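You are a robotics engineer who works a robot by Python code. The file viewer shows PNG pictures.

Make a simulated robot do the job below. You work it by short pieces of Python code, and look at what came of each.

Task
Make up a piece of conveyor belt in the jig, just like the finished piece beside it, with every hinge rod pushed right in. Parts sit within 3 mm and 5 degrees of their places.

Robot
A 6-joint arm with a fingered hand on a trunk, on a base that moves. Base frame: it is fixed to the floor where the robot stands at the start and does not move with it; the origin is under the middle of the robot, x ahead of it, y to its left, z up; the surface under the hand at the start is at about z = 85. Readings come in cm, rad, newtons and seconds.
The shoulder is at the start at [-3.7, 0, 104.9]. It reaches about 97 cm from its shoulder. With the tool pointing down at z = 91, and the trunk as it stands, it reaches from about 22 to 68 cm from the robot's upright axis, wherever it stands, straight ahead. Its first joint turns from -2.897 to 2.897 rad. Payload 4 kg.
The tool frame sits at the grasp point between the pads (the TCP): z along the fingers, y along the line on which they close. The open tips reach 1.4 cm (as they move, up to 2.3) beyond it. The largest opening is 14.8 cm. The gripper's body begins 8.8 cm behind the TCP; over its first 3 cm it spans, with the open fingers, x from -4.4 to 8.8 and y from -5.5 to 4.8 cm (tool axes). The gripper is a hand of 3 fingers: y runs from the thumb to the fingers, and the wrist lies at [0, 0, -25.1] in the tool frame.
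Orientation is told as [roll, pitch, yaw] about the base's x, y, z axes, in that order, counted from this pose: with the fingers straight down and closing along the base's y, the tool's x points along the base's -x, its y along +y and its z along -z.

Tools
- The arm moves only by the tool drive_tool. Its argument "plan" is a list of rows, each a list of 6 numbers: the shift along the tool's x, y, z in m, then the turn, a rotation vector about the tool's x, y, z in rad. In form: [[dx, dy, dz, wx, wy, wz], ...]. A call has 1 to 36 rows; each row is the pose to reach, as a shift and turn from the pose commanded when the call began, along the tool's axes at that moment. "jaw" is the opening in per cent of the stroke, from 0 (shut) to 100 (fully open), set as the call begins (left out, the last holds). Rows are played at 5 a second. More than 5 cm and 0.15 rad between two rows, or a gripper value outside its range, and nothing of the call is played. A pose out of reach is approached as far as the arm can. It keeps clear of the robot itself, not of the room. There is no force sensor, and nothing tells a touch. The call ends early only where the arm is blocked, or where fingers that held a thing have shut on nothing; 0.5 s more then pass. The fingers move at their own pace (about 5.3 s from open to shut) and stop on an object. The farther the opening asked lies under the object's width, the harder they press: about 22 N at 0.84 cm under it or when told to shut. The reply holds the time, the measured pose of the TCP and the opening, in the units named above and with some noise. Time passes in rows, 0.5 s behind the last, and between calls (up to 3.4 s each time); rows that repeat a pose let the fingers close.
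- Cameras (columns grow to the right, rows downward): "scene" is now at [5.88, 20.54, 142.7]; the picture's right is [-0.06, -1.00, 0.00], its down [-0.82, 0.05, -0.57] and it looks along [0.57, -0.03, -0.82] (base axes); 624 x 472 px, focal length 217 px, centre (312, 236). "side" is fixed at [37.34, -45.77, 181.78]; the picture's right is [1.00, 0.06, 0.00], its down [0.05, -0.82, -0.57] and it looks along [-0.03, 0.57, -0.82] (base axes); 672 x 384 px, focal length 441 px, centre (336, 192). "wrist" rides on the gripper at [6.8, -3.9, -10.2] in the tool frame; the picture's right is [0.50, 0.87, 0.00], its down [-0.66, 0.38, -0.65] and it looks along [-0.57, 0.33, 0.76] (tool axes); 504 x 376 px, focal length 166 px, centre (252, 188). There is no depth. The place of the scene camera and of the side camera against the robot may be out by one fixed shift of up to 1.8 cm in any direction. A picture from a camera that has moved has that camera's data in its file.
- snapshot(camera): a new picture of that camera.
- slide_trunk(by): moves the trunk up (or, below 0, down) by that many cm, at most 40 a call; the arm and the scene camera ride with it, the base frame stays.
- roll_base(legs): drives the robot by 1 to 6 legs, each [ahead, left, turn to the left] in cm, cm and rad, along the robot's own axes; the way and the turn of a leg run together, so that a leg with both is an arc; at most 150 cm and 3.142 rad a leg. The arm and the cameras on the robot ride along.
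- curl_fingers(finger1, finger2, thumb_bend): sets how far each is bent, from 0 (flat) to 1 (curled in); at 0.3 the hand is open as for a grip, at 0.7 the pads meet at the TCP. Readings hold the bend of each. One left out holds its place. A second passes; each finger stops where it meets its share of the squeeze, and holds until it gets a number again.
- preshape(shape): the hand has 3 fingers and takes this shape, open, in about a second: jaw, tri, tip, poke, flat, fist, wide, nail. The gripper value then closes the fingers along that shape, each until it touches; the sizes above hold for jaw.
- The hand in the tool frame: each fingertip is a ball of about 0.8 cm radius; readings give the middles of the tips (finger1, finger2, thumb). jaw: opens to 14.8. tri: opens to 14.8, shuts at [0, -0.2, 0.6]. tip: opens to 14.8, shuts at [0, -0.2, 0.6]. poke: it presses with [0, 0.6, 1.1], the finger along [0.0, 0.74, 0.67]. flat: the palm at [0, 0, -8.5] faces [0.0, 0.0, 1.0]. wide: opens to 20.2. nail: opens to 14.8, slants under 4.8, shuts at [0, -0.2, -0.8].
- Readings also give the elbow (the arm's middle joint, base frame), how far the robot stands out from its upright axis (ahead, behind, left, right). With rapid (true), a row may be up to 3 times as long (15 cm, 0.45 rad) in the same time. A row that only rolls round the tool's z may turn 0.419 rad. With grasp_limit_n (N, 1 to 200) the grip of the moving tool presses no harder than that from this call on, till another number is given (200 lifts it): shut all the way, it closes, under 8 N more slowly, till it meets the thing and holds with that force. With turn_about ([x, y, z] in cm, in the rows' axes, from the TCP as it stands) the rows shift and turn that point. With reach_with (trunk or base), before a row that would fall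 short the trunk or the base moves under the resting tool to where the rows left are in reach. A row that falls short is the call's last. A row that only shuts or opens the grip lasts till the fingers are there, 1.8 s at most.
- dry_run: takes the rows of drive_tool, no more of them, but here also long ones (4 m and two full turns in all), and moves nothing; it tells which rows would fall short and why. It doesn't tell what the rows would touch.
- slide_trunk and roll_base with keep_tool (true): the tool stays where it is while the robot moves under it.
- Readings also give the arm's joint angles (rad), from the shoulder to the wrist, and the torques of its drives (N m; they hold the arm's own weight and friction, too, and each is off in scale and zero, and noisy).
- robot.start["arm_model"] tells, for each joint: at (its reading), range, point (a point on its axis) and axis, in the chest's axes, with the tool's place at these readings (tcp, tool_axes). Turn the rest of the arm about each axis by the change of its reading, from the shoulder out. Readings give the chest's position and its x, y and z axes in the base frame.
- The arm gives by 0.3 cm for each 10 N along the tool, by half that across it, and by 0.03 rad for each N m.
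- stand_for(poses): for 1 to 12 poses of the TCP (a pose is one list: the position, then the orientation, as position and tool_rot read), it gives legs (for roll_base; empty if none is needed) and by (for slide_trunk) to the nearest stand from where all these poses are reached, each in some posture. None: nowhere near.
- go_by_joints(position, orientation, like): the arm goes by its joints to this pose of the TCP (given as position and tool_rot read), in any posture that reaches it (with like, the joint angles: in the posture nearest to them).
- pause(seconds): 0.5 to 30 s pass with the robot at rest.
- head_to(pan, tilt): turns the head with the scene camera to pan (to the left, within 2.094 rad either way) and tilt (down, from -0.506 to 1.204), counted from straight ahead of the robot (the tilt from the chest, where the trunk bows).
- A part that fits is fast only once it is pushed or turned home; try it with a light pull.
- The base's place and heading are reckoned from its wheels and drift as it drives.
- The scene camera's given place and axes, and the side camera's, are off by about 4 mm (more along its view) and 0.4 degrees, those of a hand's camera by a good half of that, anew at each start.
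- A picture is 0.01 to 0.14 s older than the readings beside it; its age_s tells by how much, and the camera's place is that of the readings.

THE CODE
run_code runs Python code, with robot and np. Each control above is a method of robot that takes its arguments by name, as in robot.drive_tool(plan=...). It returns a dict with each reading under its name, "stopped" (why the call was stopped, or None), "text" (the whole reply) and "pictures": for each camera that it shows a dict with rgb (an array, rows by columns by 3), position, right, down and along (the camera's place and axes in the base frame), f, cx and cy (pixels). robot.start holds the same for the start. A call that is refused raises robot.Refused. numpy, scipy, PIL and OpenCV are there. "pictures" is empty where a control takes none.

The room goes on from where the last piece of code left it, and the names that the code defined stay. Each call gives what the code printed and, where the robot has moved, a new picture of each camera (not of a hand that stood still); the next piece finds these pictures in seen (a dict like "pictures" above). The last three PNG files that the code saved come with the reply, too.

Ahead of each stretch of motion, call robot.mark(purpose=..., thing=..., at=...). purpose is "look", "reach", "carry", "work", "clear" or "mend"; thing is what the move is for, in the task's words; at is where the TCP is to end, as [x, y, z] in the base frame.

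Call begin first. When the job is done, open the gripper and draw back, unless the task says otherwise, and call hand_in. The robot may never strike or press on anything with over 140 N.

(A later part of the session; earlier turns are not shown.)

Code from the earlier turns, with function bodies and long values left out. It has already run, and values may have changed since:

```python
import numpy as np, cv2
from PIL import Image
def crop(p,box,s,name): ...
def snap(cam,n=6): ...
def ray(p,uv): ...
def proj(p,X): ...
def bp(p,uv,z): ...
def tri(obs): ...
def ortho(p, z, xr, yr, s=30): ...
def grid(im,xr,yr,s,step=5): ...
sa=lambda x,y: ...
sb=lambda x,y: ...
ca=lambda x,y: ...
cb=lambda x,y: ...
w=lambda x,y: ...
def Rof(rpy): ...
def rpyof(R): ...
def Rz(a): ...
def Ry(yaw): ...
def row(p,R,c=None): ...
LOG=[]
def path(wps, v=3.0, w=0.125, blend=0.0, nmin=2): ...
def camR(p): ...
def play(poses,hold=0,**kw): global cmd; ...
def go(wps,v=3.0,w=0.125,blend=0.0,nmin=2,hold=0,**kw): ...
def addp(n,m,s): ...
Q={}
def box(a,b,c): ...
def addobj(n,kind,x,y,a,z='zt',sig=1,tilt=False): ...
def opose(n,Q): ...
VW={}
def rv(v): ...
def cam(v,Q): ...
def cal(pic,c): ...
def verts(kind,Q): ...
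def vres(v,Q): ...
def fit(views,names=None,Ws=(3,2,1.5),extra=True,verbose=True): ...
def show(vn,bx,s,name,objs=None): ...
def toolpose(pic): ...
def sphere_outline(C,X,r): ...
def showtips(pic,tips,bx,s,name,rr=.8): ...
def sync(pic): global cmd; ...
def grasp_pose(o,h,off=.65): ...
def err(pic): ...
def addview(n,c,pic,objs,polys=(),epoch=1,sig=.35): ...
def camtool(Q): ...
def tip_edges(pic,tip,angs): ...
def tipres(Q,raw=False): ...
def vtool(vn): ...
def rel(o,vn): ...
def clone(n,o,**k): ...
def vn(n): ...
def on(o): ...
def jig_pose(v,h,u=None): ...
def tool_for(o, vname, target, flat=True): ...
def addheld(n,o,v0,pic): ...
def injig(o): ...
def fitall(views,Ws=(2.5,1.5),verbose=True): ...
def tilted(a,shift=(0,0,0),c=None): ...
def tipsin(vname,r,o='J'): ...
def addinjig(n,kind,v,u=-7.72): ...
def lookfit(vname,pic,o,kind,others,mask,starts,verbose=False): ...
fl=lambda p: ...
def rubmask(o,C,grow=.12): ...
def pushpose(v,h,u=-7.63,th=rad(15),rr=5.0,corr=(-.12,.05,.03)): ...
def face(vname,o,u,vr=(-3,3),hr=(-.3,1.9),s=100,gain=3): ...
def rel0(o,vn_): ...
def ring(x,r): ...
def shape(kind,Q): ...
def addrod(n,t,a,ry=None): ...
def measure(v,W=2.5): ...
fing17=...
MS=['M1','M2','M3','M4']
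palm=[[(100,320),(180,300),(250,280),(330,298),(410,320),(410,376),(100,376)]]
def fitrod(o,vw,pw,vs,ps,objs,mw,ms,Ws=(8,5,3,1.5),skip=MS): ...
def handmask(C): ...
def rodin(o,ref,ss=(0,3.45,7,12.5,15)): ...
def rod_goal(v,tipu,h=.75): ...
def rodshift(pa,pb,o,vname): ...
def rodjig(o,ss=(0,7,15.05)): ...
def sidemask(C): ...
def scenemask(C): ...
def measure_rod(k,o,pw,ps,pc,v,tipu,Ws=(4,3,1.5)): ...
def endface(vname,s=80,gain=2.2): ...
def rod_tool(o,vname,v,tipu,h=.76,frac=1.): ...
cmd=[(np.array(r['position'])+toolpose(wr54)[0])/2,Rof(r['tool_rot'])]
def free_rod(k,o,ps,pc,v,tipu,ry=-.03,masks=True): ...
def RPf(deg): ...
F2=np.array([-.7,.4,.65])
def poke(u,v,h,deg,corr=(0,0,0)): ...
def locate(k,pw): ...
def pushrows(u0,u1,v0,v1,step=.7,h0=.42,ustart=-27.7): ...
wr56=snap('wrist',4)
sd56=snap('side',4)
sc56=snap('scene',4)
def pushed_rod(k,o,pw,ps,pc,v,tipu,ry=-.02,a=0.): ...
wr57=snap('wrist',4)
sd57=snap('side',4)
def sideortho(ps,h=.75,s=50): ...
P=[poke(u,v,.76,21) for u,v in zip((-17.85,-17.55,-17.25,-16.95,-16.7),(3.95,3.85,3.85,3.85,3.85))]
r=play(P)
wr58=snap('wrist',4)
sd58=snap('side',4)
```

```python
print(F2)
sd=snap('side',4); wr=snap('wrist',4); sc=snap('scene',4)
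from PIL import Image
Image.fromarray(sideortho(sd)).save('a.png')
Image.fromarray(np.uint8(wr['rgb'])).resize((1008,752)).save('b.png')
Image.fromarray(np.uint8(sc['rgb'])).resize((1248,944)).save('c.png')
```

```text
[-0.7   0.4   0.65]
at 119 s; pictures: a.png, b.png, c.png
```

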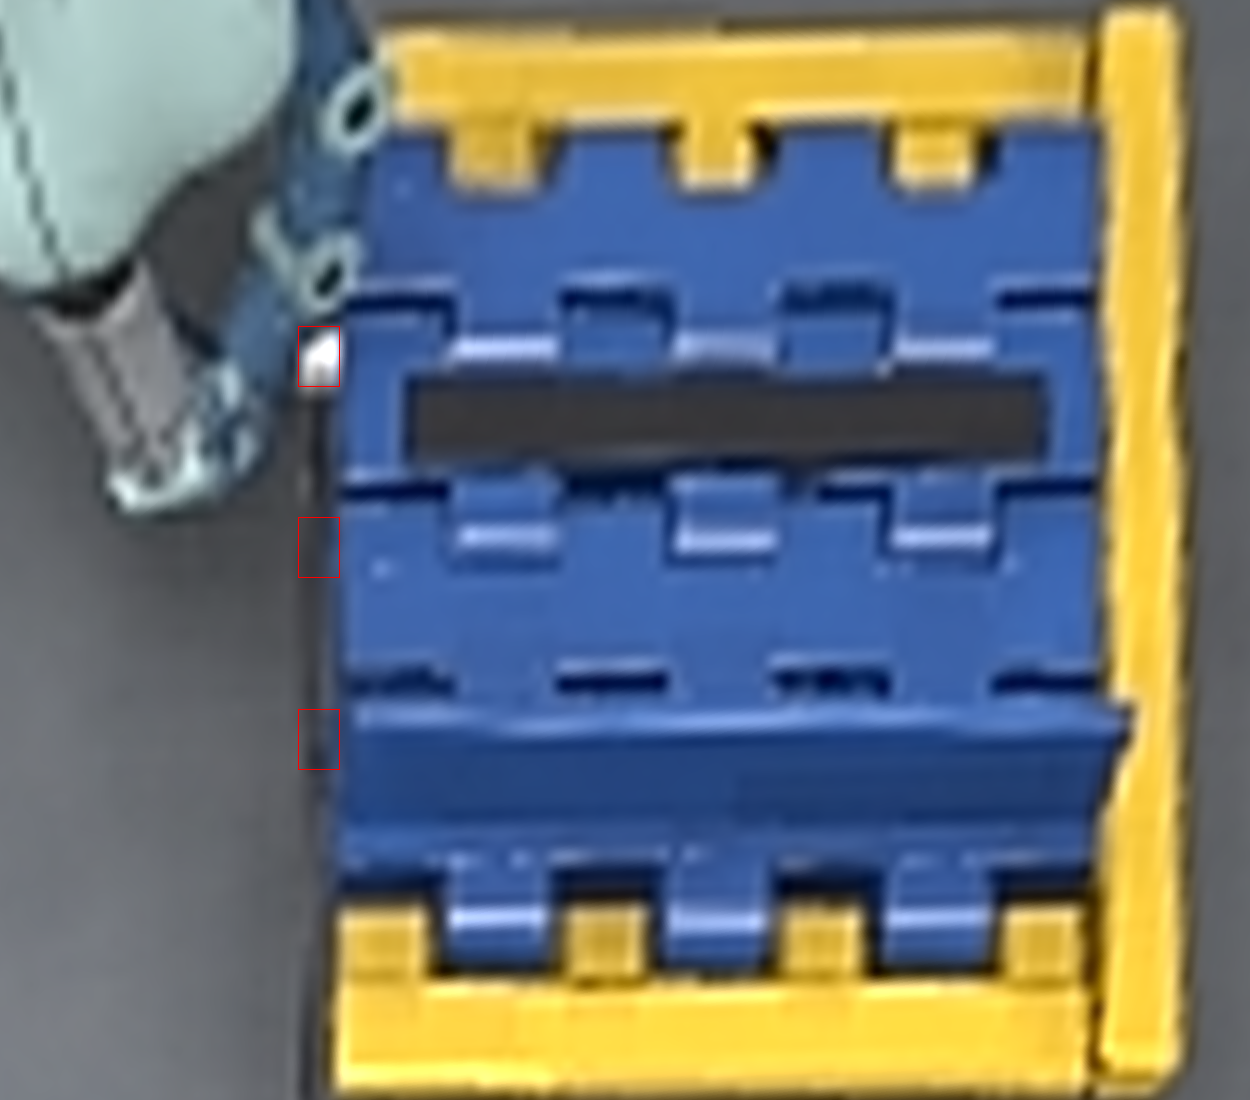

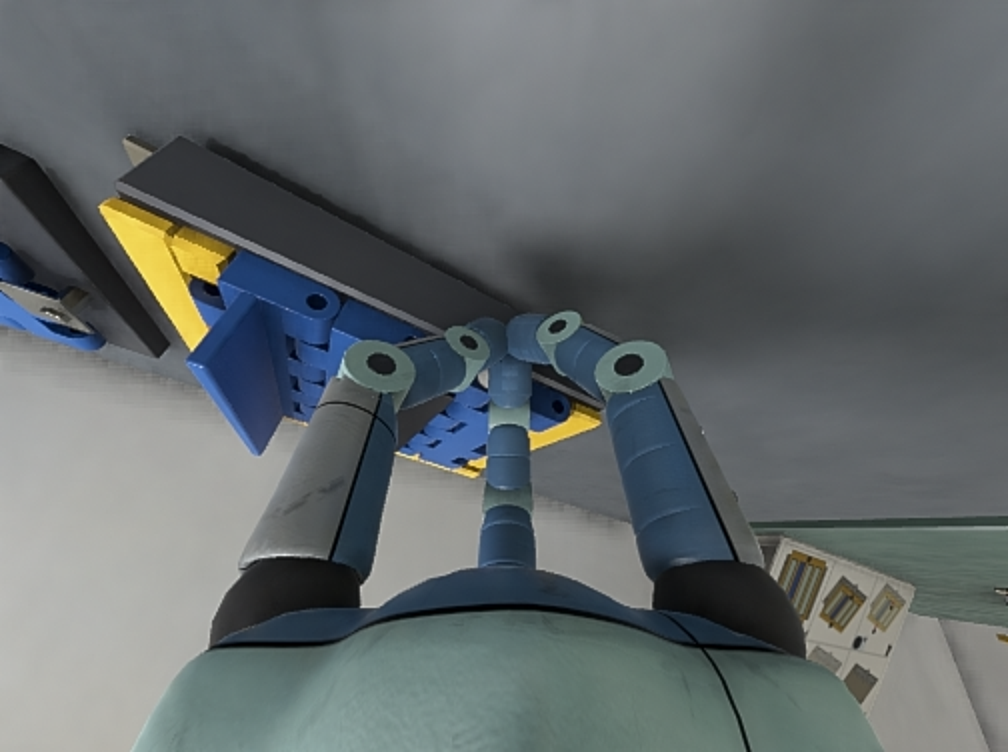

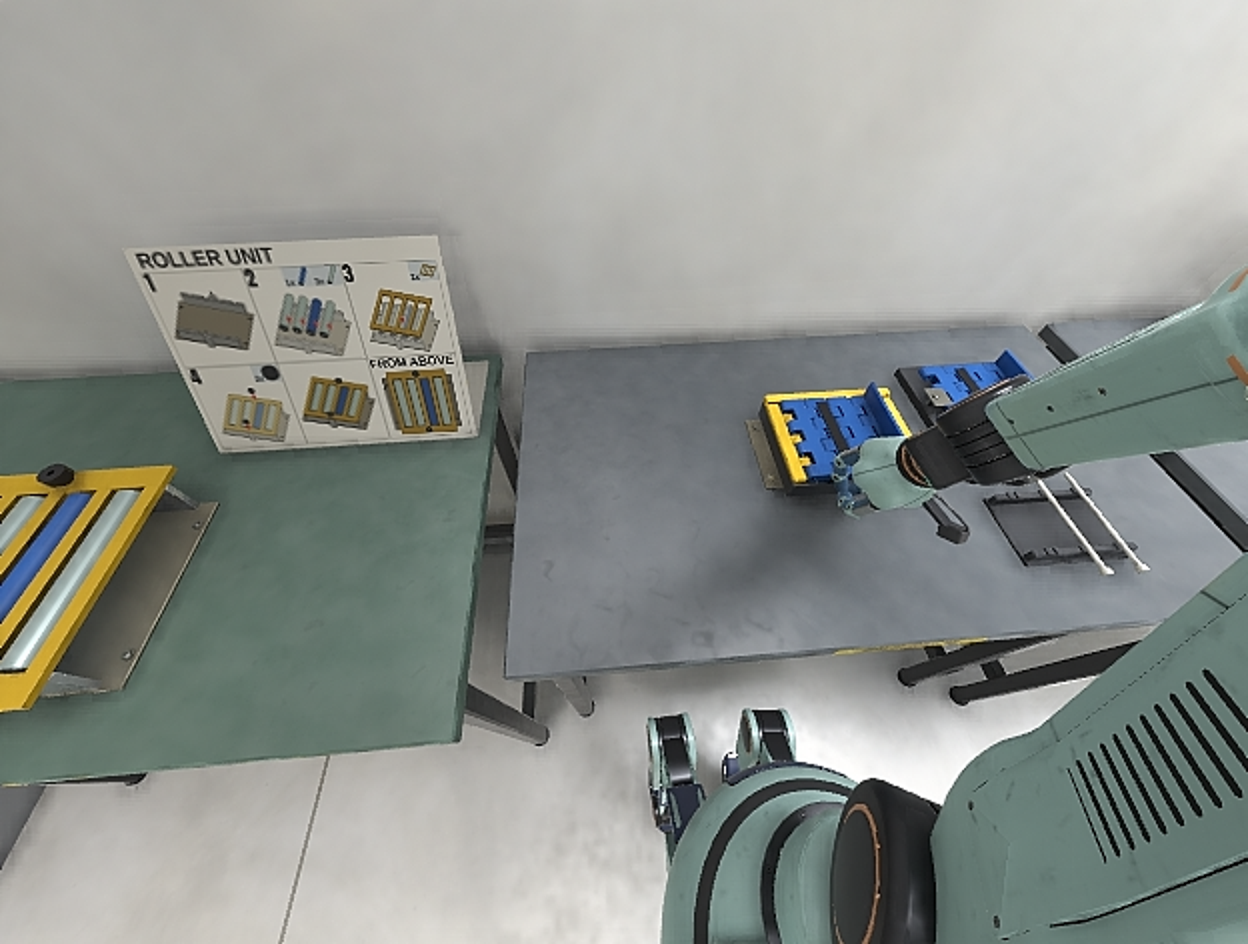

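```python
g=poke(-16.38,3.85,.76,21)
robot.mark(purpose='work',thing='first hinge rod',at=fl(g[0]))
r=play([poke(-16.55,3.85,.76,21),g])
print(r['joint torques'])
sd=snap('side',4); wrb=wr; wr=snap('wrist',4)
Image.fromarray(sideortho(sd)).save('a.png')
im=np.concatenate([np.uint8(np.clip(p['rgb'][130:250,150:330]*1.6,0,255)) for p in (wrb,wr)],0)
Image.fromarray(im).resize((180*5,240*5),Image.BICUBIC).save('b.png')
```

```text
t 120.2 cmd [41.413 20.204 90.117] [ 0.    -0.367  0.031] | pos [41.21, 20.29, 90.08] [0.0, -0.364, 0.034] open 0.08 bend [0.69, 0.71, 0.7] tips [[0.94, 0.45, 0.62], [-0.4, 0.44, 0.55], [0.04, -0.69, 0.59]] stopped None
[0.49, -12.34, 0.43, -7.83, 0.58, -0.85, -0.02]
at 120 s; pictures: scene, wrist, side, a.png, b.png
```

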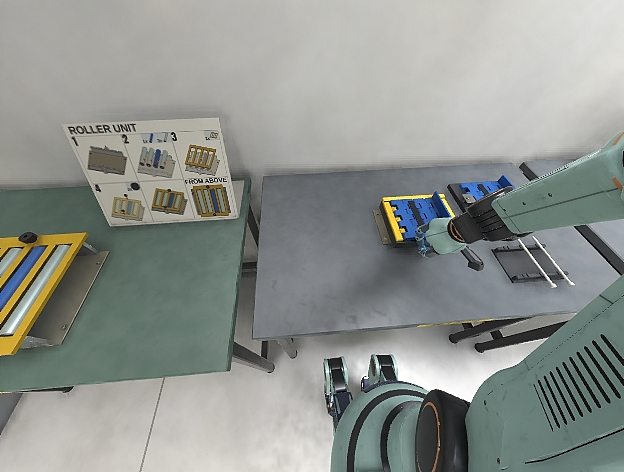

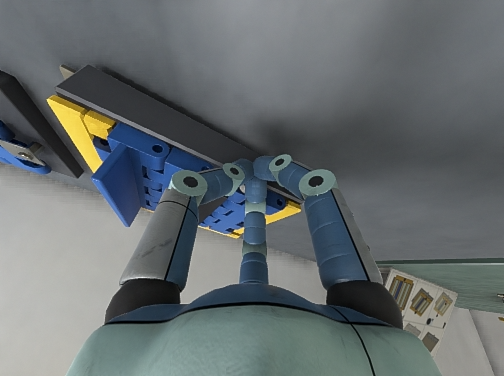

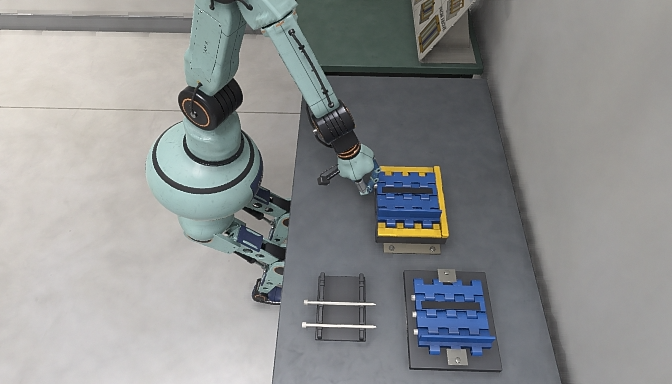

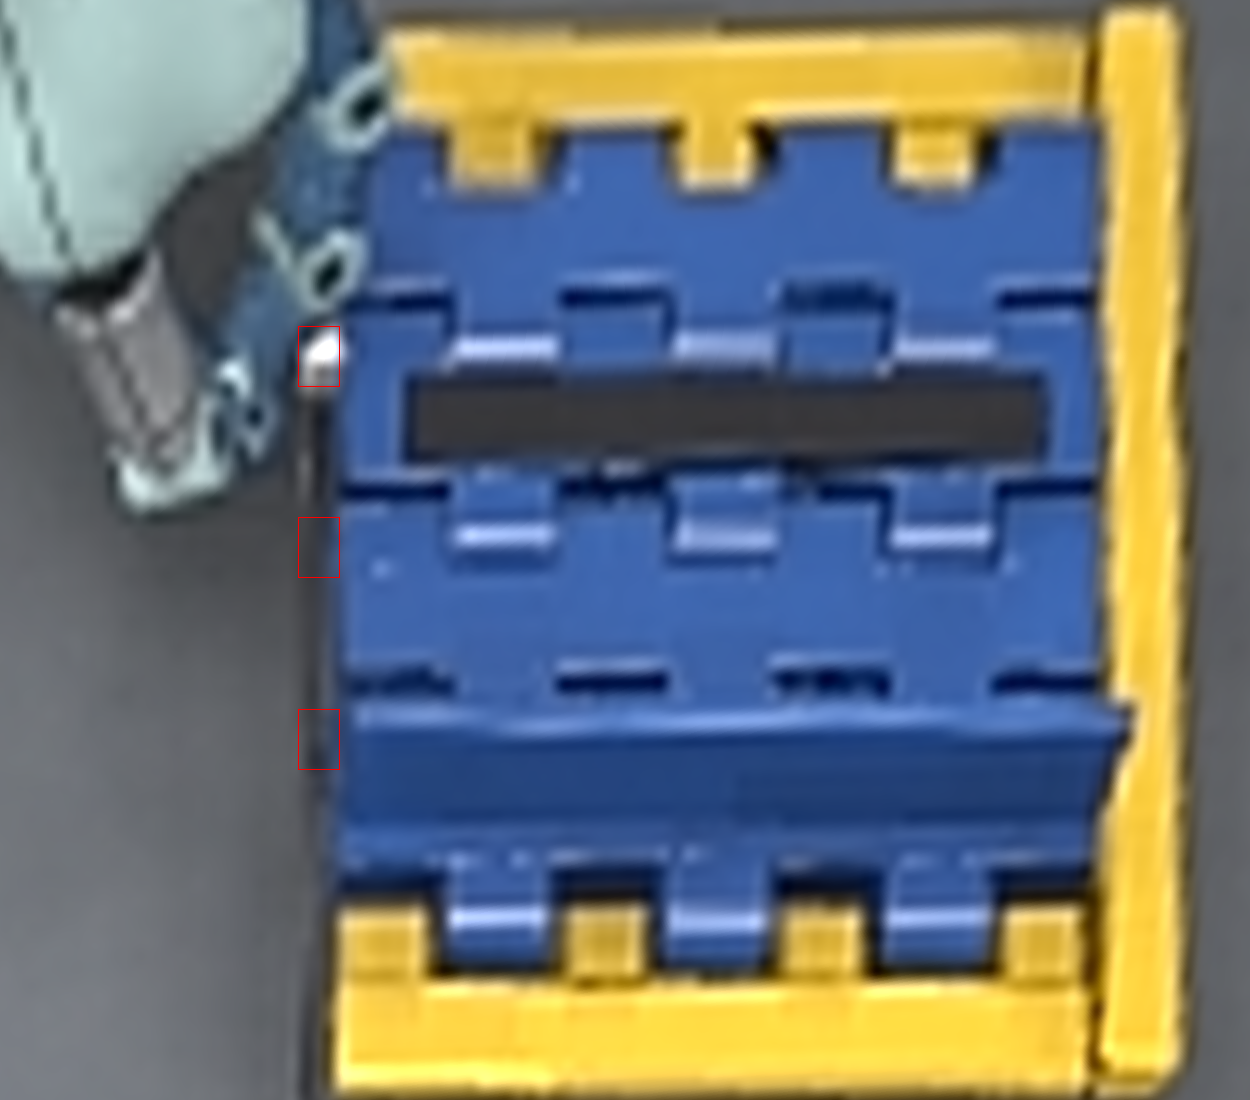

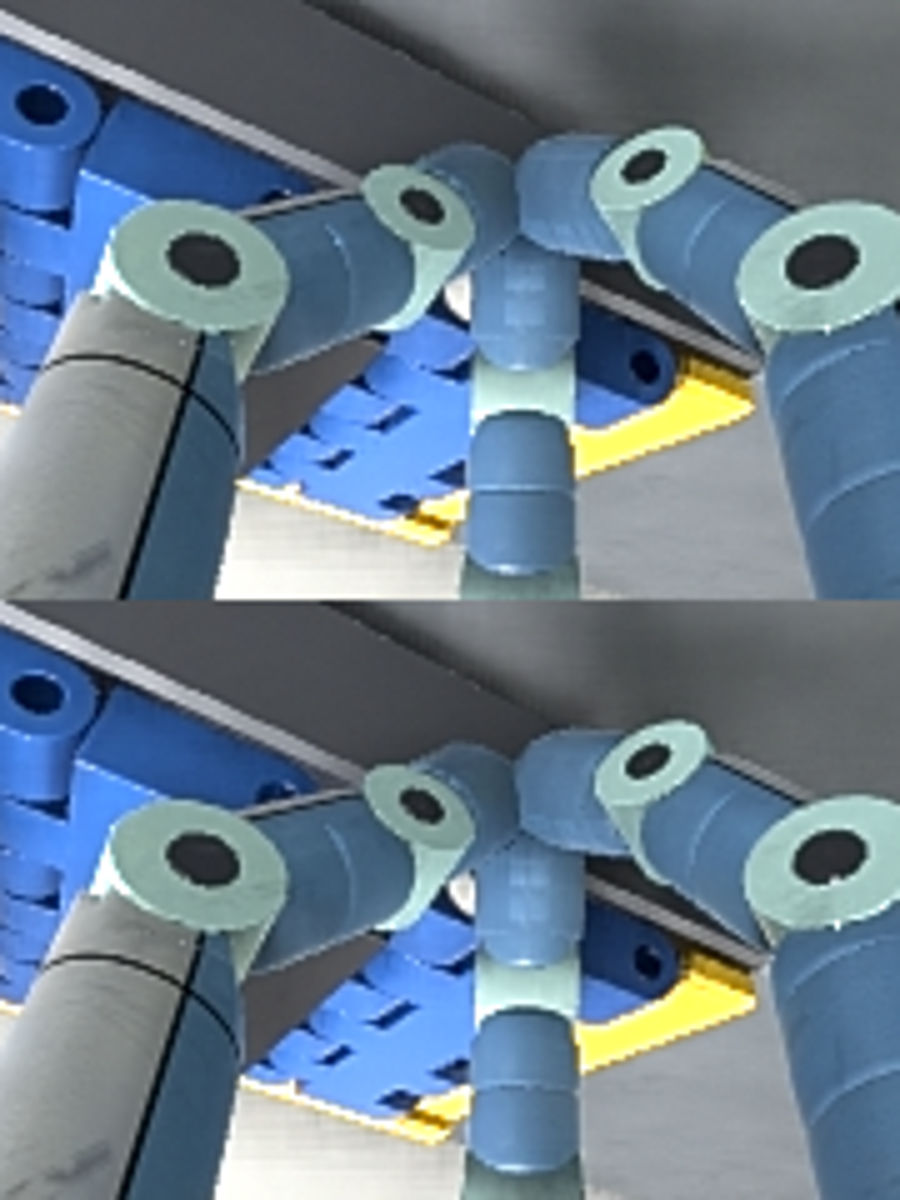

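```python
t2,R2_=opose('R2',Q); print(t2,Q['R2a'])
hov=t2+R2_@[6.7,.07,2.8]-[.07,.13,0]
wps=[poke(-18.2,3.85,1.0,20),(jig_pose(0.,3.4,-21.)[0],RPf(14)),(hov+[.3,3,.8],Ry(.03)),(hov,Ry(.03))]
ps=path(wps,v=3,blend=.6)
d=robot.dry_run(plan=[[float(a) for a in row(p,R)] for p,R in ps+[(hov-[0,0,2.2],Ry(.03))]]); print(d['text'][:600])
print(np.round([p for p,_ in ps],2))
```

```text
[ 28.524 -10.753  87.789] 0.032561133357715204
every row is in reach
fingertips at the last pose, as now bent (base frame): [[34.2, -10.2, 87.7], [35.5, -10.1, 87.8], [35.2, -11.3, 87.7]]
[[ 40.49  20.17  90.25]
 [ 39.28  19.27  90.86]
 [ 38.12  17.1   91.99]
 [ 37.58  14.48  92.31]
 [ 37.31  11.68  92.19]
 [ 37.04   8.89  92.08]
 [ 36.77   6.09  91.96]
 [ 36.5    3.29  91.84]
 [ 36.23   0.49  91.73]
 [ 35.96  -2.3   91.61]
 [ 35.69  -5.1   91.49]
 [ 35.42  -7.88  91.23]
 [ 35.24  -9.69  90.83]
 [ 35.15 -10.6   90.59]]
at 120 s; pictures: scene, wrist, side
```

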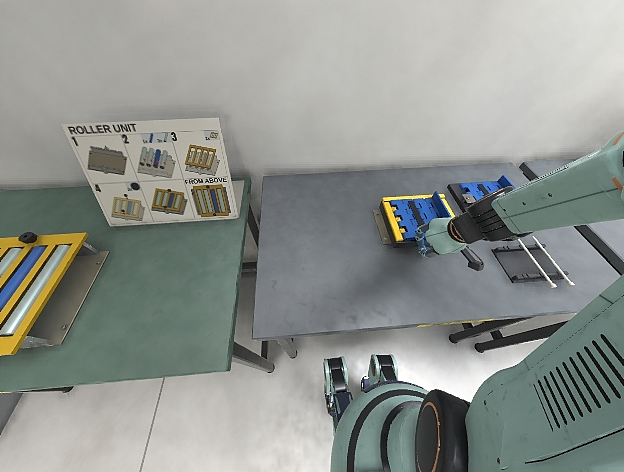

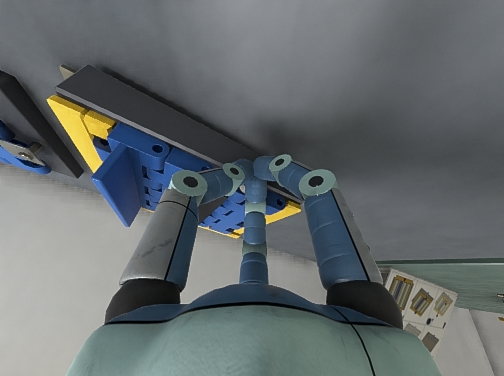

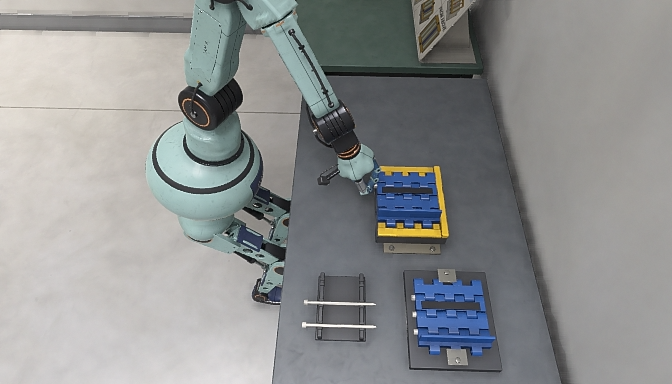

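```python
g=poke(-19.0,3.6,1.4,19)
robot.mark(purpose='clear',thing='first hinge rod',at=fl(g[0]))
r=play([poke(-17.3,3.85,.85,20.5),g])
wr59=snap('wrist',3); r59=r
robot.mark(purpose='reach',thing='second hinge rod',at=fl(hov-[0,0,2.2]))
r=go([(jig_pose(-1.,3.4,-21.)[0],RPf(14)),(hov+[.3,3,.8],Ry(.03)),(hov,Ry(.03))],v=3,blend=.6,jaw=17)
wr=snap('wrist',5); sd=snap('side',5); sc=snap('scene',4)
Image.fromarray(sideortho(sd)).save('a.png')
Image.fromarray(np.uint8(np.clip(wr59['rgb'][110:270,100:340]*1.6,0,255))).resize((240*5,160*5),Image.BICUBIC).save('b.png')
print([ (n,v['objs'],v.get('skip')) for n,v in VW.items() if n[:2]=='wr' and any(o[0]=='R' for o in v['objs'])])
```

```text
t 121.1 cmd [38.815 19.873 90.788] [ 0.    -0.332  0.031] | pos [38.74, 19.88, 90.74] [0.005, -0.34, 0.03] open 0.13 bend [0.7, 0.7, 0.7] tips [[0.8, 0.32, 0.58], [-0.58, 0.51, 0.54], [0.04, -0.69, 0.59]] stopped None
t 124.2 cmd [ 35.148 -10.595  90.589] [0.   0.   0.03] | pos [35.12, -10.72, 90.5] [0.001, -0.002, 0.032] open 2.52 bend [0.63, 0.63, 0.63] tips [[1.8, 1.1, 0.57], [-1.75, 1.05, 0.64], [-0.04, -2.08, 0.64]] stopped None
[('wr1', ['A', 'F', 'J', 'R1', 'R2'], None), ('wr2', ['A', 'J', 'R1', 'R2', 'R3'], None), ('wr4', ['A2', 'J', 'R1', 'R2', 'R3'], None), ('wr38', ['R1', 'R2', 'R3', 'M1', 'M2', 'M3', 'M4', 'J'], ['M1', 'M2', 'M3', 'M4']), ('wr39', ['R1', 'R2', 'R3', 'M1', 'M2', 'M3', 'M4', 'J'], ['M1', 'M2', 'M3', 'M4']), ('wr40', ['H1', 'R2', 'R3', 'M1', 'M2', 'M3', 'M4', 'J'], ['M1', 'M2', 'M3', 'M4']), ('wr41', ['H1', 'R2', 'R3', 'M1', 'M2', 'M3', 'M4', 'J'], ['M1', 'M2', 'M3', 'M4']), ('wr42', ['H1', 'R2', 'R3', 'M1', 'M2', 'M3', 'M4', 'J'], ['M1', 'M2', 'M3', 'M4']), ('wr43', ['H1', 'R2', 'R3', 'M1', 'M2', 'M3', 'M4', 'J'], ['M1', 'M2', 'M3', 'M4']), ('wr45', ['H1', 'R2',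 'R3', 'M1', 'M2', 'M3', 'M4', 'J'], ['M1', 'M2', 'M3', 'M4']), ('wr46', ['R1b', 'R2', 'R3', 'M1', 'M2', 'M3', 'M4', 'J'], ['M1', 'M2', 'M3', 'M4']), ('wr47', ['R1b', 'R2', 'R3', 'M1', 'M2', 'M3', 'M4', 'J'], ['M1', 'M2', 'M3', 'M4']), ('wr48', ['H1f', 'R2', 'R3', 'M1', 'M2', 'M3', 'M4', 'J'], ['M1', 'M2', 'M3', 'M4'])]
at 124 s; pictures: scene, wrist, side, a.png, b.png
```

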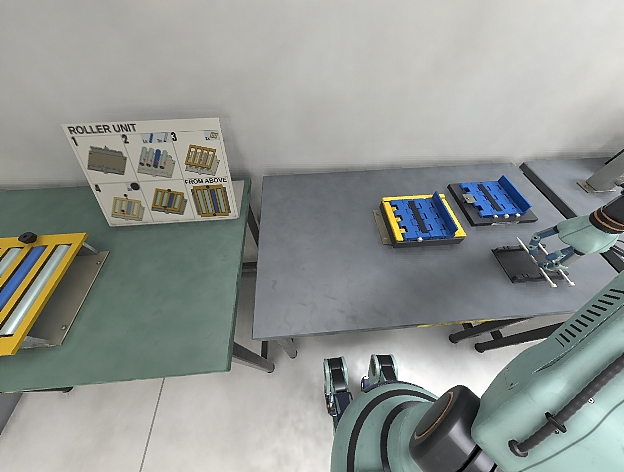

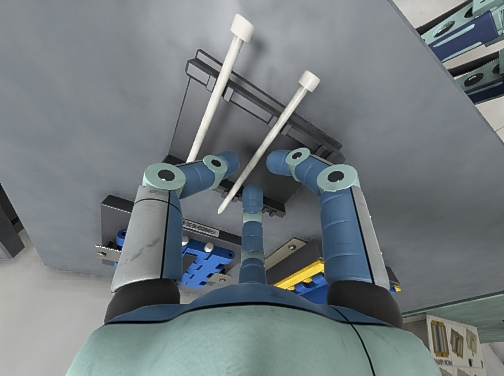

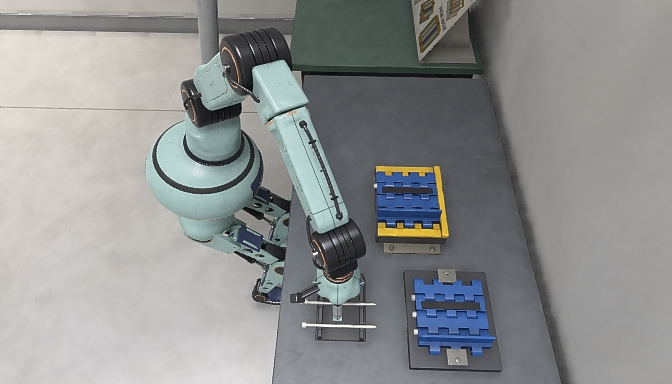

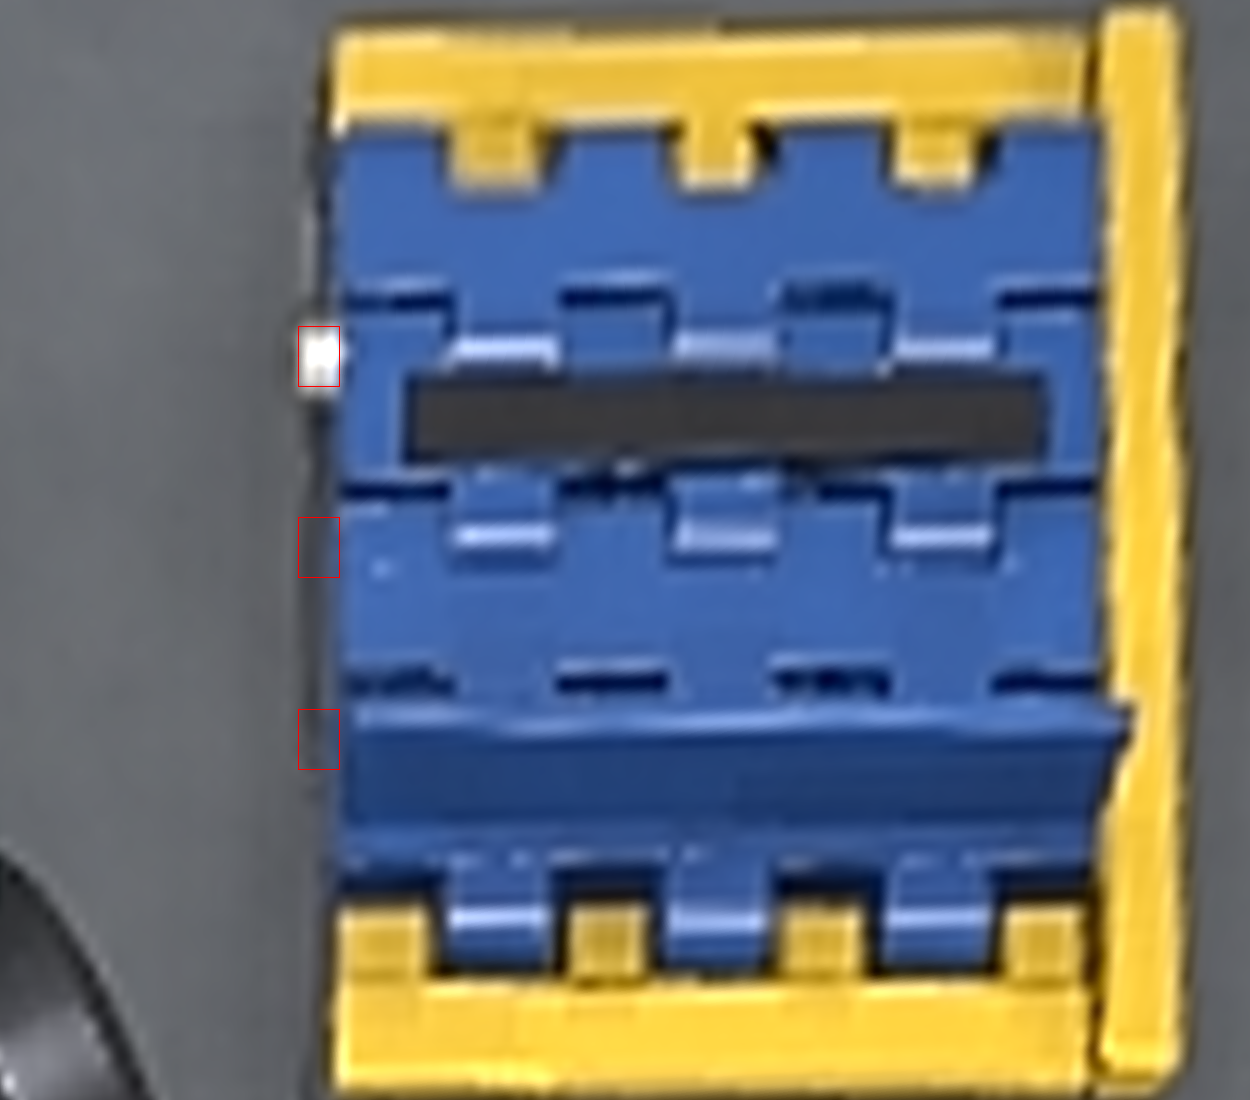

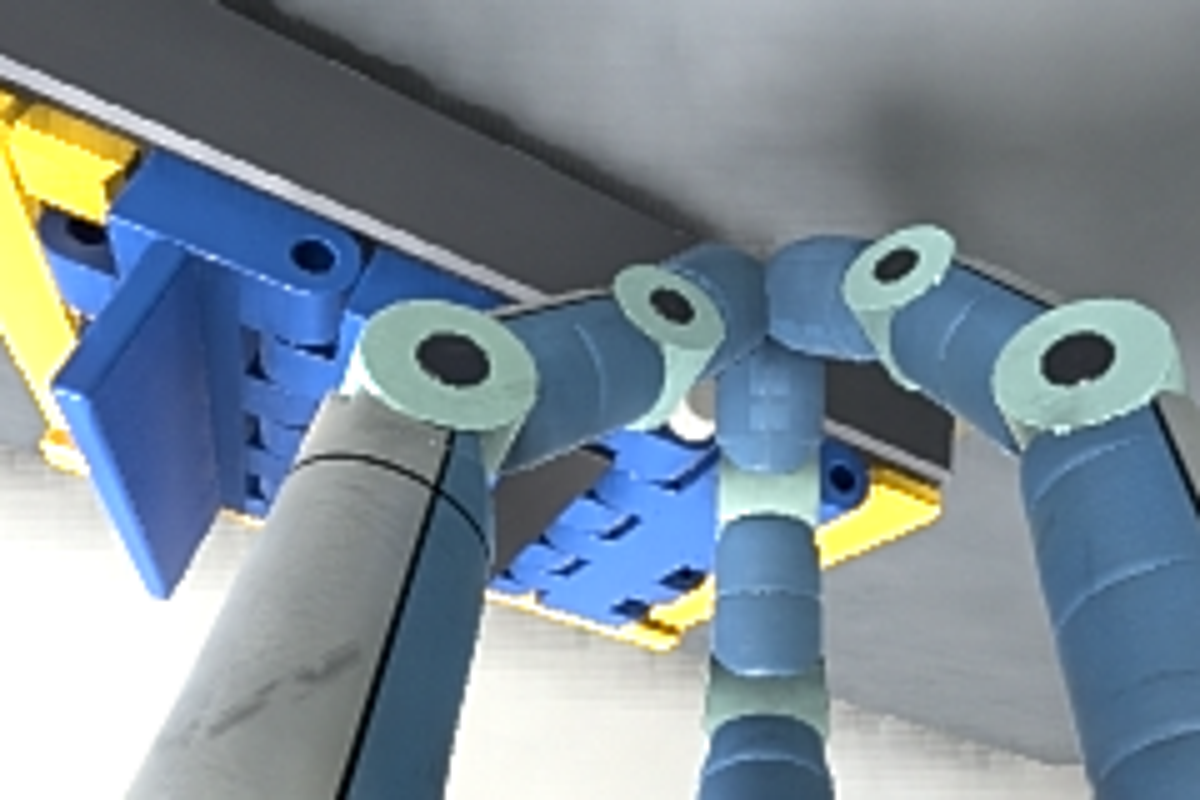

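```python
addview('wr60','w',wr,['R2','R3']+MS+['J'],fing17+palm); VW['wr60']['skip']=MS
fit(['wr60'],vn('wr60'),Ws=(4,3,1.5),extra=False)
rel0('R2','wr60'); print('true-cmd',vtool('wr60')[0]-cmd[0]); err(wr)
for n in ('wr46','wr47'): rel0('R1b',n)
show('wr60',(120,0,400,300),4,'a.png')
for c,rr in LOG[-22:]:
    print(np.round(c[0],2), np.round(rpyof(c[1]),3), rr['position'], rr['bend'], rr['fingertips'])
```

```text
wr60 [('J', 27, 0.19), ('R2', 109, 0.45), ('R3', 83, 0.38)]

tcp in R2 [ 6.681 -0.16   2.763] rot [ 0.001 -0.004 -0.   ]
true-cmd [ 0.058 -0.1   -0.037]
err [ 0.134 -0.028 -0.096] [-0.001 -0.004  0.001]
tcp in R1b [7.162 0.124 0.811] rot [-0.003 -0.     0.005]
tcp in R1b [7.111 0.125 0.81 ] rot [-0.003 -0.001  0.007]
[34.91 -5.16 88.3 ] [0.   0.   0.03] [34.88, -5.0, 88.28] [0.63, 0.64, 0.63] [[1.81, 0.97, 0.57], [-1.75, 0.96, 0.57], [0.0, -2.0, 0.6]]
[34.91 -5.14 88.2 ] [0.   0.   0.03] [34.88, -5.02, 88.27] [0.67, 0.66, 0.67] [[1.15, 0.61, 0.61], [-1.44, 0.87, 0.62], [-0.04, -1.29, 0.63]]
[34.91 -5.14 88.2 ] [0.   0.   0.03] [34.88, -5.02, 88.27] [0.72, 0.71, 0.68] [[0.5, 0.21, 0.42], [-0.74, 0.22, 0.3], [-0.01, -0.77, 0.42]]
[34.91 -5.29 87.58] [0.   0.   0.03] [34.89, -5.36, 87.68] [0.71, 0.71, 0.7] [[0.37, 0.29, 0.62], [-0.56, 0.27, 0.51], [0.01, -0.73, 0.67]]
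[34.91 -5.04 86.98] [0.   0.   0.03] [34.82, -4.99, 87.1] [0.71, 0.71, 0.7] [[0.37, 0.29, 0.62], [-0.56, 0.27, 0.51], [0.01, -0.73, 0.67]]
[34.91 -4.99 86.98] [0.   0.   0.03] [35.24, -5.12, 87.21] [0.64, 0.63, 0.63] [[1.5, 0.95, 0.59], [-1.83, 1.14, 0.67], [0.04, -2.01, 0.57]]
[34.91 -5.29 88.48] [0.   0.   0.03] [35.03, -5.29, 88.46] [0.59, 0.63, 0.63] [[2.47, 1.12, 0.85], [-1.83, 1.14, 0.67], [0.0, -2.09, 0.61]]
[34.91 -5.33 88.36] [0.   0.   0.03] [34.94, -5.28, 88.37] [0.64, 0.64, 0.65] [[1.55, 0.93, 0.69], [-1.7, 1.01, 0.59], [0.05, -1.8, 0.56]]
[34.91 -5.33 89.46] [0.   0.   0.03] [34.87, -5.34, 89.48] [0.64, 0.63, 0.69] [[1.55, 0.93, 0.69], [-1.77, 0.99, 0.6], [0.03, -1.0, 0.61]]
[34.78 20.55 90.32] [0.    0.    0.029] [34.74, 20.52, 90.35] [0.64, 0.63, 0.7] [[1.63, 0.95, 0.65], [-1.77, 0.99, 0.6], [-0.06, -0.86, 0.64]]
[35.2  20.53 90.31] [0.    0.02  0.057] [35.11, 20.57, 90.32] [0.64, 0.63, 0.7] [[1.63, 0.95, 0.65], [-1.77, 0.99, 0.6], [-0.06, -0.86, 0.64]]
[36.5  20.47 90.38] [0.    0.02  0.057] [36.46, 20.37, 90.39] [0.64, 0.63, 0.7] [[1.63, 0.95, 0.65], [-1.77, 0.99, 0.6], [-0.06, -0.86, 0.64]]
[39.8  20.6  90.32] [0.    0.02  0.057] [39.61, 20.52, 90.28] [0.64, 0.64, 0.7] [[1.63, 1.1, 0.56], [-1.63, 1.02, 0.6], [0.03, -0.89, 0.62]]
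[39.3  20.85 92.52] [0.    0.02  0.057] [39.31, 20.78, 92.46] [0.63, 0.62, 0.63] [[1.89, 1.1, 0.59], [-1.99, 1.27, 0.66], [0.02, -2.14, 0.63]]
[29.59 19.97 89.93] [ 0.    -0.384  0.031] [30.72, 19.96, 92.73] [0.69, 0.7, 0.7] [[0.72, 0.49, 0.74], [-0.77, 0.46, 0.72], [0.08, -0.63, 0.72]]
[29.72 19.84 89.79] [-0.    -0.209  0.031] [29.68, 19.8, 89.81] [0.7, 0.7, 0.7] [[0.64, 0.45, 0.58], [-0.61, 0.37, 0.73], [-0.03, -0.52, 0.57]]
[34.61 20.09 90.17] [ 0.    -0.31   0.031] [34.46, 19.97, 90.16] [0.7, 0.7, 0.7] [[0.64, 0.45, 0.58], [-0.56, 0.53, 0.63], [0.04, -0.69, 0.59]]
[39.78 20.5  90.16] [ 0.    -0.367  0.031] [39.84, 20.45, 90.38] [0.7, 0.7, 0.7] [[0.64, 0.45, 0.58], [-0.56, 0.53, 0.63], [0.04, -0.69, 0.59]]
[41.09 20.19 90.12] [ 0.    -0.367  0.031] [40.99, 20.08, 90.17] [0.69, 0.7, 0.7] [[0.82, 0.38, 0.66], [-0.51, 0.54, 0.64], [0.04, -0.69, 0.59]]
[41.41 20.2  90.12] [ 0.    -0.367  0.031] [41.21, 20.29, 90.08] [0.69, 0.71, 0.7] [[0.94, 0.45, 0.62], [-0.4, 0.44, 0.55], [0.04, -0.69, 0.59]]
[38.81 19.87 90.79] [ 0.    -0.332  0.031] [38.74, 19.88, 90.74] [0.7, 0.7, 0.7] [[0.8, 0.32, 0.58], [-0.58, 0.51, 0.54], [0.04, -0.69, 0.59]]
[ 35.15 -10.6   90.59] [0.   0.   0.03] [35.12, -10.72, 90.5] [0.63, 0.63, 0.63] [[1.8, 1.1, 0.57], [-1.75, 1.05, 0.64], [-0.04, -2.08, 0.64]]
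at 124 s; pictures: a.png
```

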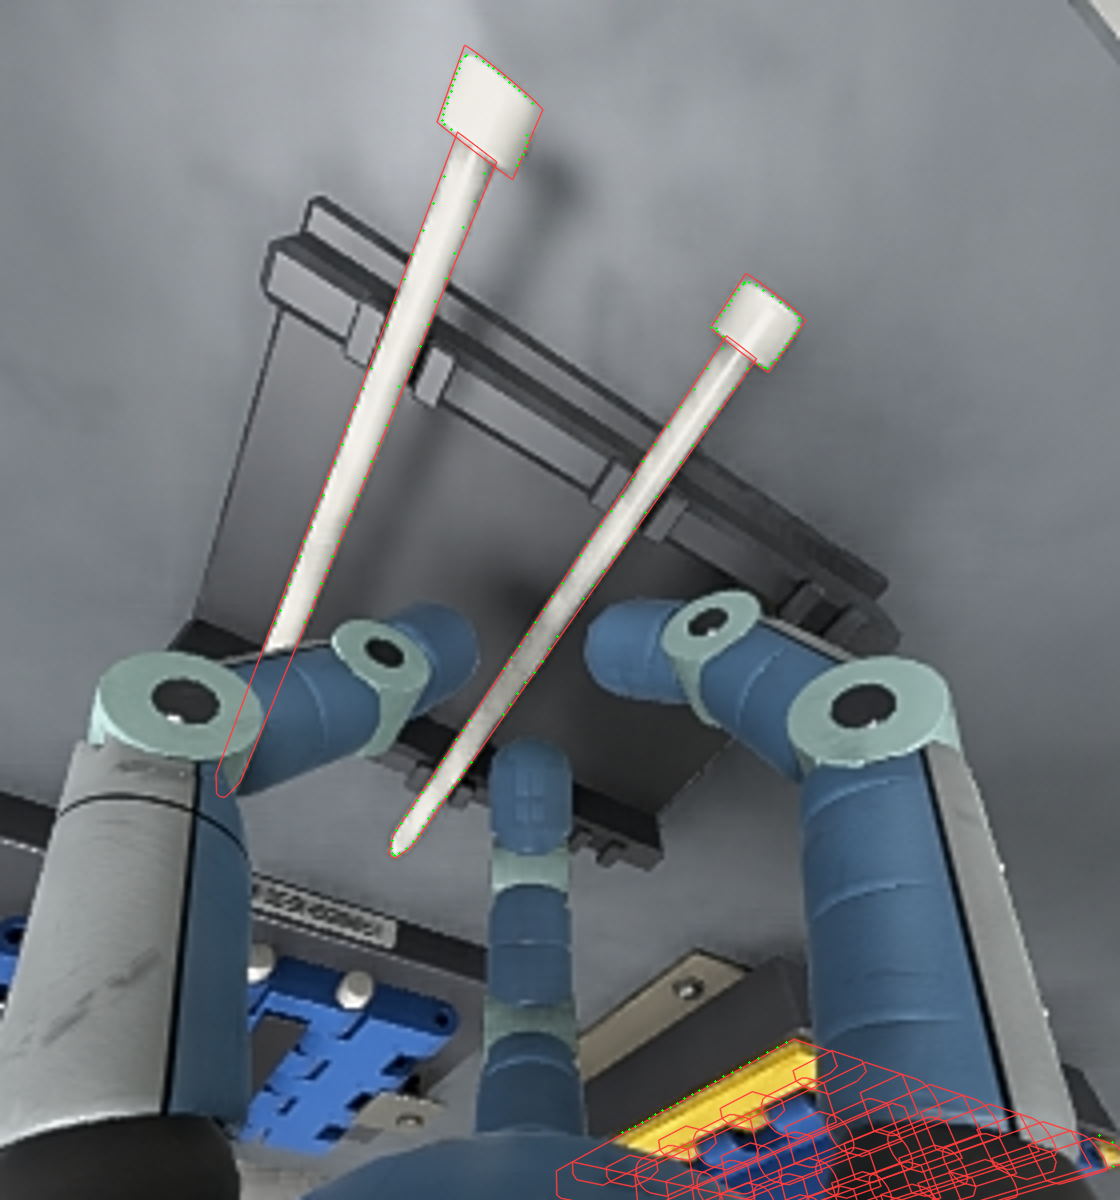

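```python
g=cmd[0]+[-.02,.2,-2.08]
robot.mark(purpose='reach',thing='second hinge rod',at=fl(g))
r=play([(cmd[0]+[0,.15,-.8],cmd[1]),(g+[0,0,.45],cmd[1]),(g,cmd[1])],grasp_limit_n=8)
wr=snap('wrist',5); wr61=wr
addview('wr61','w',wr,['R2','R3']+MS+['J'],fing17+palm); VW['wr61']['skip']=MS
fit(['wr61'],vn('wr61'),Ws=(4,3,1.5),extra=False)
rel0('R2','wr61'); print('true-cmd',vtool('wr61')[0]-cmd[0]); err(wr)
fit(['wr38','wr39','wr46','wr47','wr60','wr61'],vn('wr60')+vn('wr61')+on('R2')+on('R3'),Ws=(3,1.5),extra=False)
rel0('R2','wr61'); print('true-cmd',vtool('wr61')[0]-cmd[0]); tipsin('wr61',r,'R2')
show('wr61',(120,0,400,300),4,'a.png')
```

```text
t 125.2 cmd [ 35.128 -10.395  88.509] [0.   0.   0.03] | pos [35.16, -10.33, 88.4] [-0.001, -0.001, 0.032] open 2.52 bend [0.63, 0.63, 0.63] tips [[1.8, 1.1, 0.57], [-1.75, 1.05, 0.64], [-0.04, -2.08, 0.64]] stopped None
wr61 [('J', 17, 0.3), ('R2', 114, 0.44), ('R3', 73, 0.42)]

tcp in R2 [6.677 0.077 0.703] rot [-0.001 -0.003  0.001]
true-cmd [ 0.067 -0.064 -0.017]
err [ 0.093  0.022 -0.03 ] [-0.002 -0.002  0.003]
wr38 [('J', 15, 0.13), ('R1', 103, 0.39), ('R2', 73, 0.38), ('R3', 78, 0.51)]
wr39 [('J', 17, 0.14), ('R1', 117, 0.44), ('R2', 63, 0.36), ('R3', 79, 0.57)]
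wr46 [('J', 21, 0.27), ('R1b', 128, 0.45), ('R2', 68, 0.43), ('R3', 78, 0.58)]
wr47 [('J', 20, 0.11), ('R1b', 124, 0.43), ('R2', 71, 0.38), ('R3', 79, 0.57)]
wr60 [('J', 27, 0.19), ('R2', 111, 0.43), ('R3', 84, 0.38)]
wr61 [('J', 17, 0.28), ('R2', 115, 0.46), ('R3', 73, 0.42)]
R2x=28.525(0.003)  R2y=-10.753(0.003)  R2a=0.030(0.001)  R3x=28.695(0.008)  R3y=-15.737(0.004)  R3a=0.030(0.001)
tcp in R2 [6.673 0.094 0.698] rot [-0.001 -0.003  0.003]
true-cmd [ 0.063 -0.062 -0.022]
tips in R2 [[ 4.872  1.189  0.122]
 [ 8.422  1.149  0.063]
 [ 6.721 -1.986  0.06 ]]
at 125 s; pictures: scene, wrist, side, a.png
```

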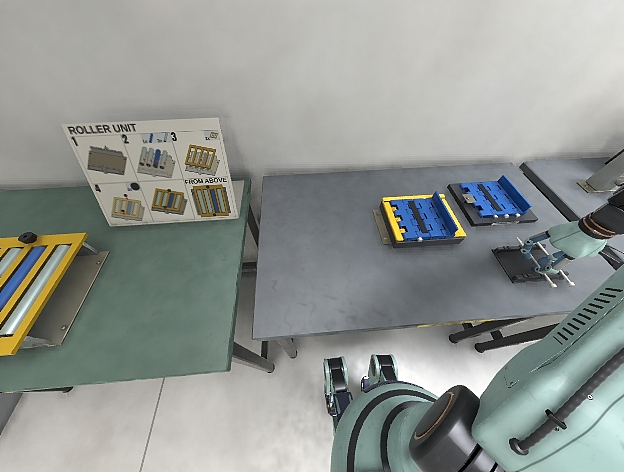

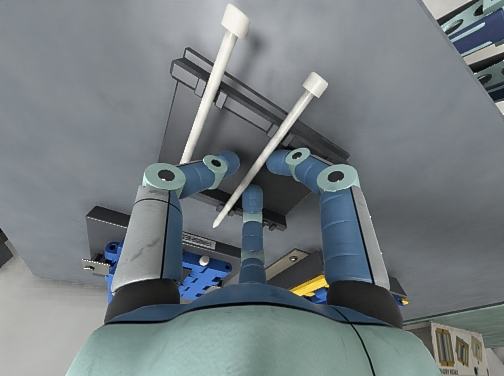

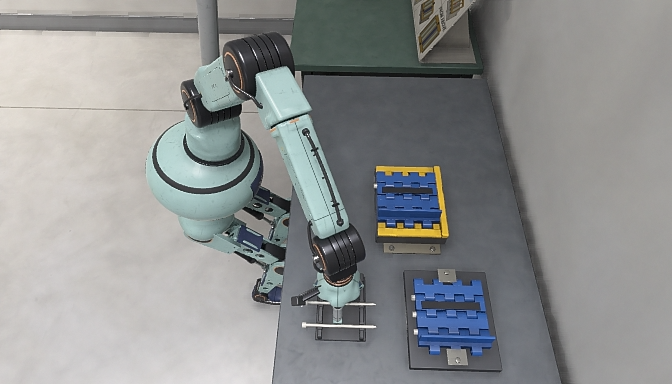

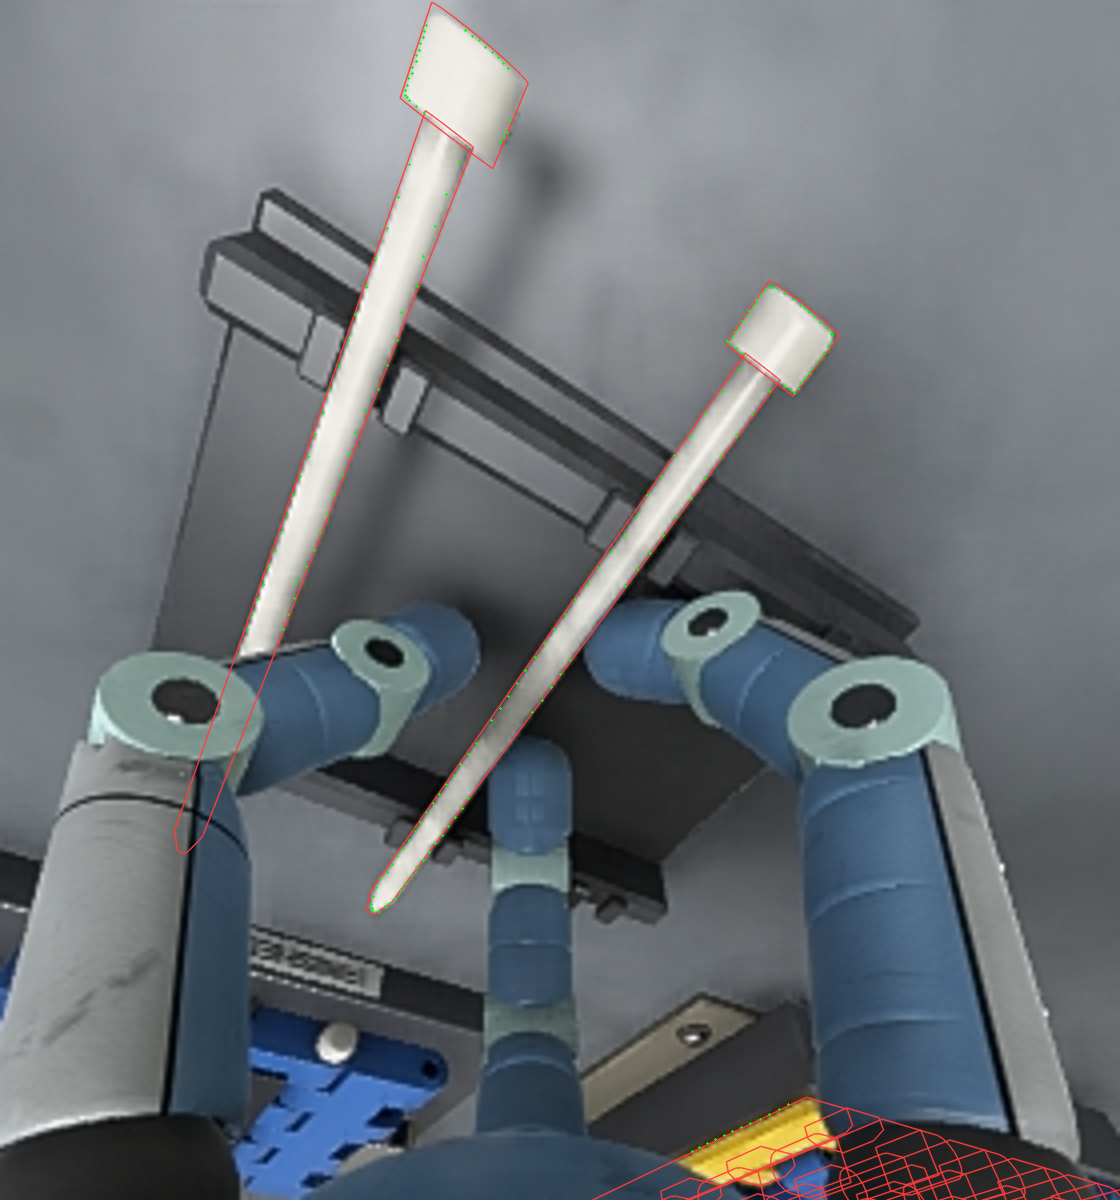

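```python
robot.mark(purpose='reach',thing='second hinge rod',at=fl(cmd[0]))
r=robot.curl_fingers(finger1=.645,finger2=.645,thumb_bend=.655); print(r['bend'],r['fingertips'])
r=robot.curl_fingers(thumb_bend=.70); print(r['bend'],r['fingertips'])
wr62=snap('wrist',4)
ok=rodshift(wr61,wr62,'R2','wr61'); print(ok)
if ok:
    robot.mark(purpose='carry',thing='second hinge rod',at=fl(tool_for('R2','wr61',rod_goal(.1,-15.9))[0]))
    r=play([(cmd[0]+[0,0,.4],cmd[1]),(cmd[0]+[0,0,1.1],cmd[1])])
    wr63=snap('wrist',4); print(rodshift(wr62,wr63,'R2','wr61'))
else: wr63=wr62
im=np.concatenate([np.uint8(p['rgb'][50:250,190:350]) for p in (wr61,wr62,wr63)],1)
Image.fromarray(im).resize((480*3,200*3),Image.BICUBIC).save('a.png')
```

```text
[0.64, 0.64, 0.65] [[1.66, 1.0, 0.6], [-1.68, 0.99, 0.63], [0.01, -1.68, 0.62]]
[0.64, 0.64, 0.7] [[1.66, 1.14, 0.57], [-1.6, 1.08, 0.55], [0.0, -0.85, 0.6]]
[[236, 215], [233, 201], [220, 196], [206, 179], [224, 197], [233, 224]]
True
t 128.1 cmd [ 35.128 -10.395  89.609] [0.   0.   0.03] | pos [35.12, -10.43, 89.5] [-0.001, -0.003, 0.032] open 0.95 bend [0.64, 0.64, 0.7] tips [[1.76, 1.01, 0.57], [-1.64, 0.96, 0.51], [0.0, -0.85, 0.6]] stopped None
[[215, 221], [201, 222], [196, 203], [179, 200], [197, 215], [224, 233]]
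True
at 128 s; pictures: scene, wrist, side, a.png
```

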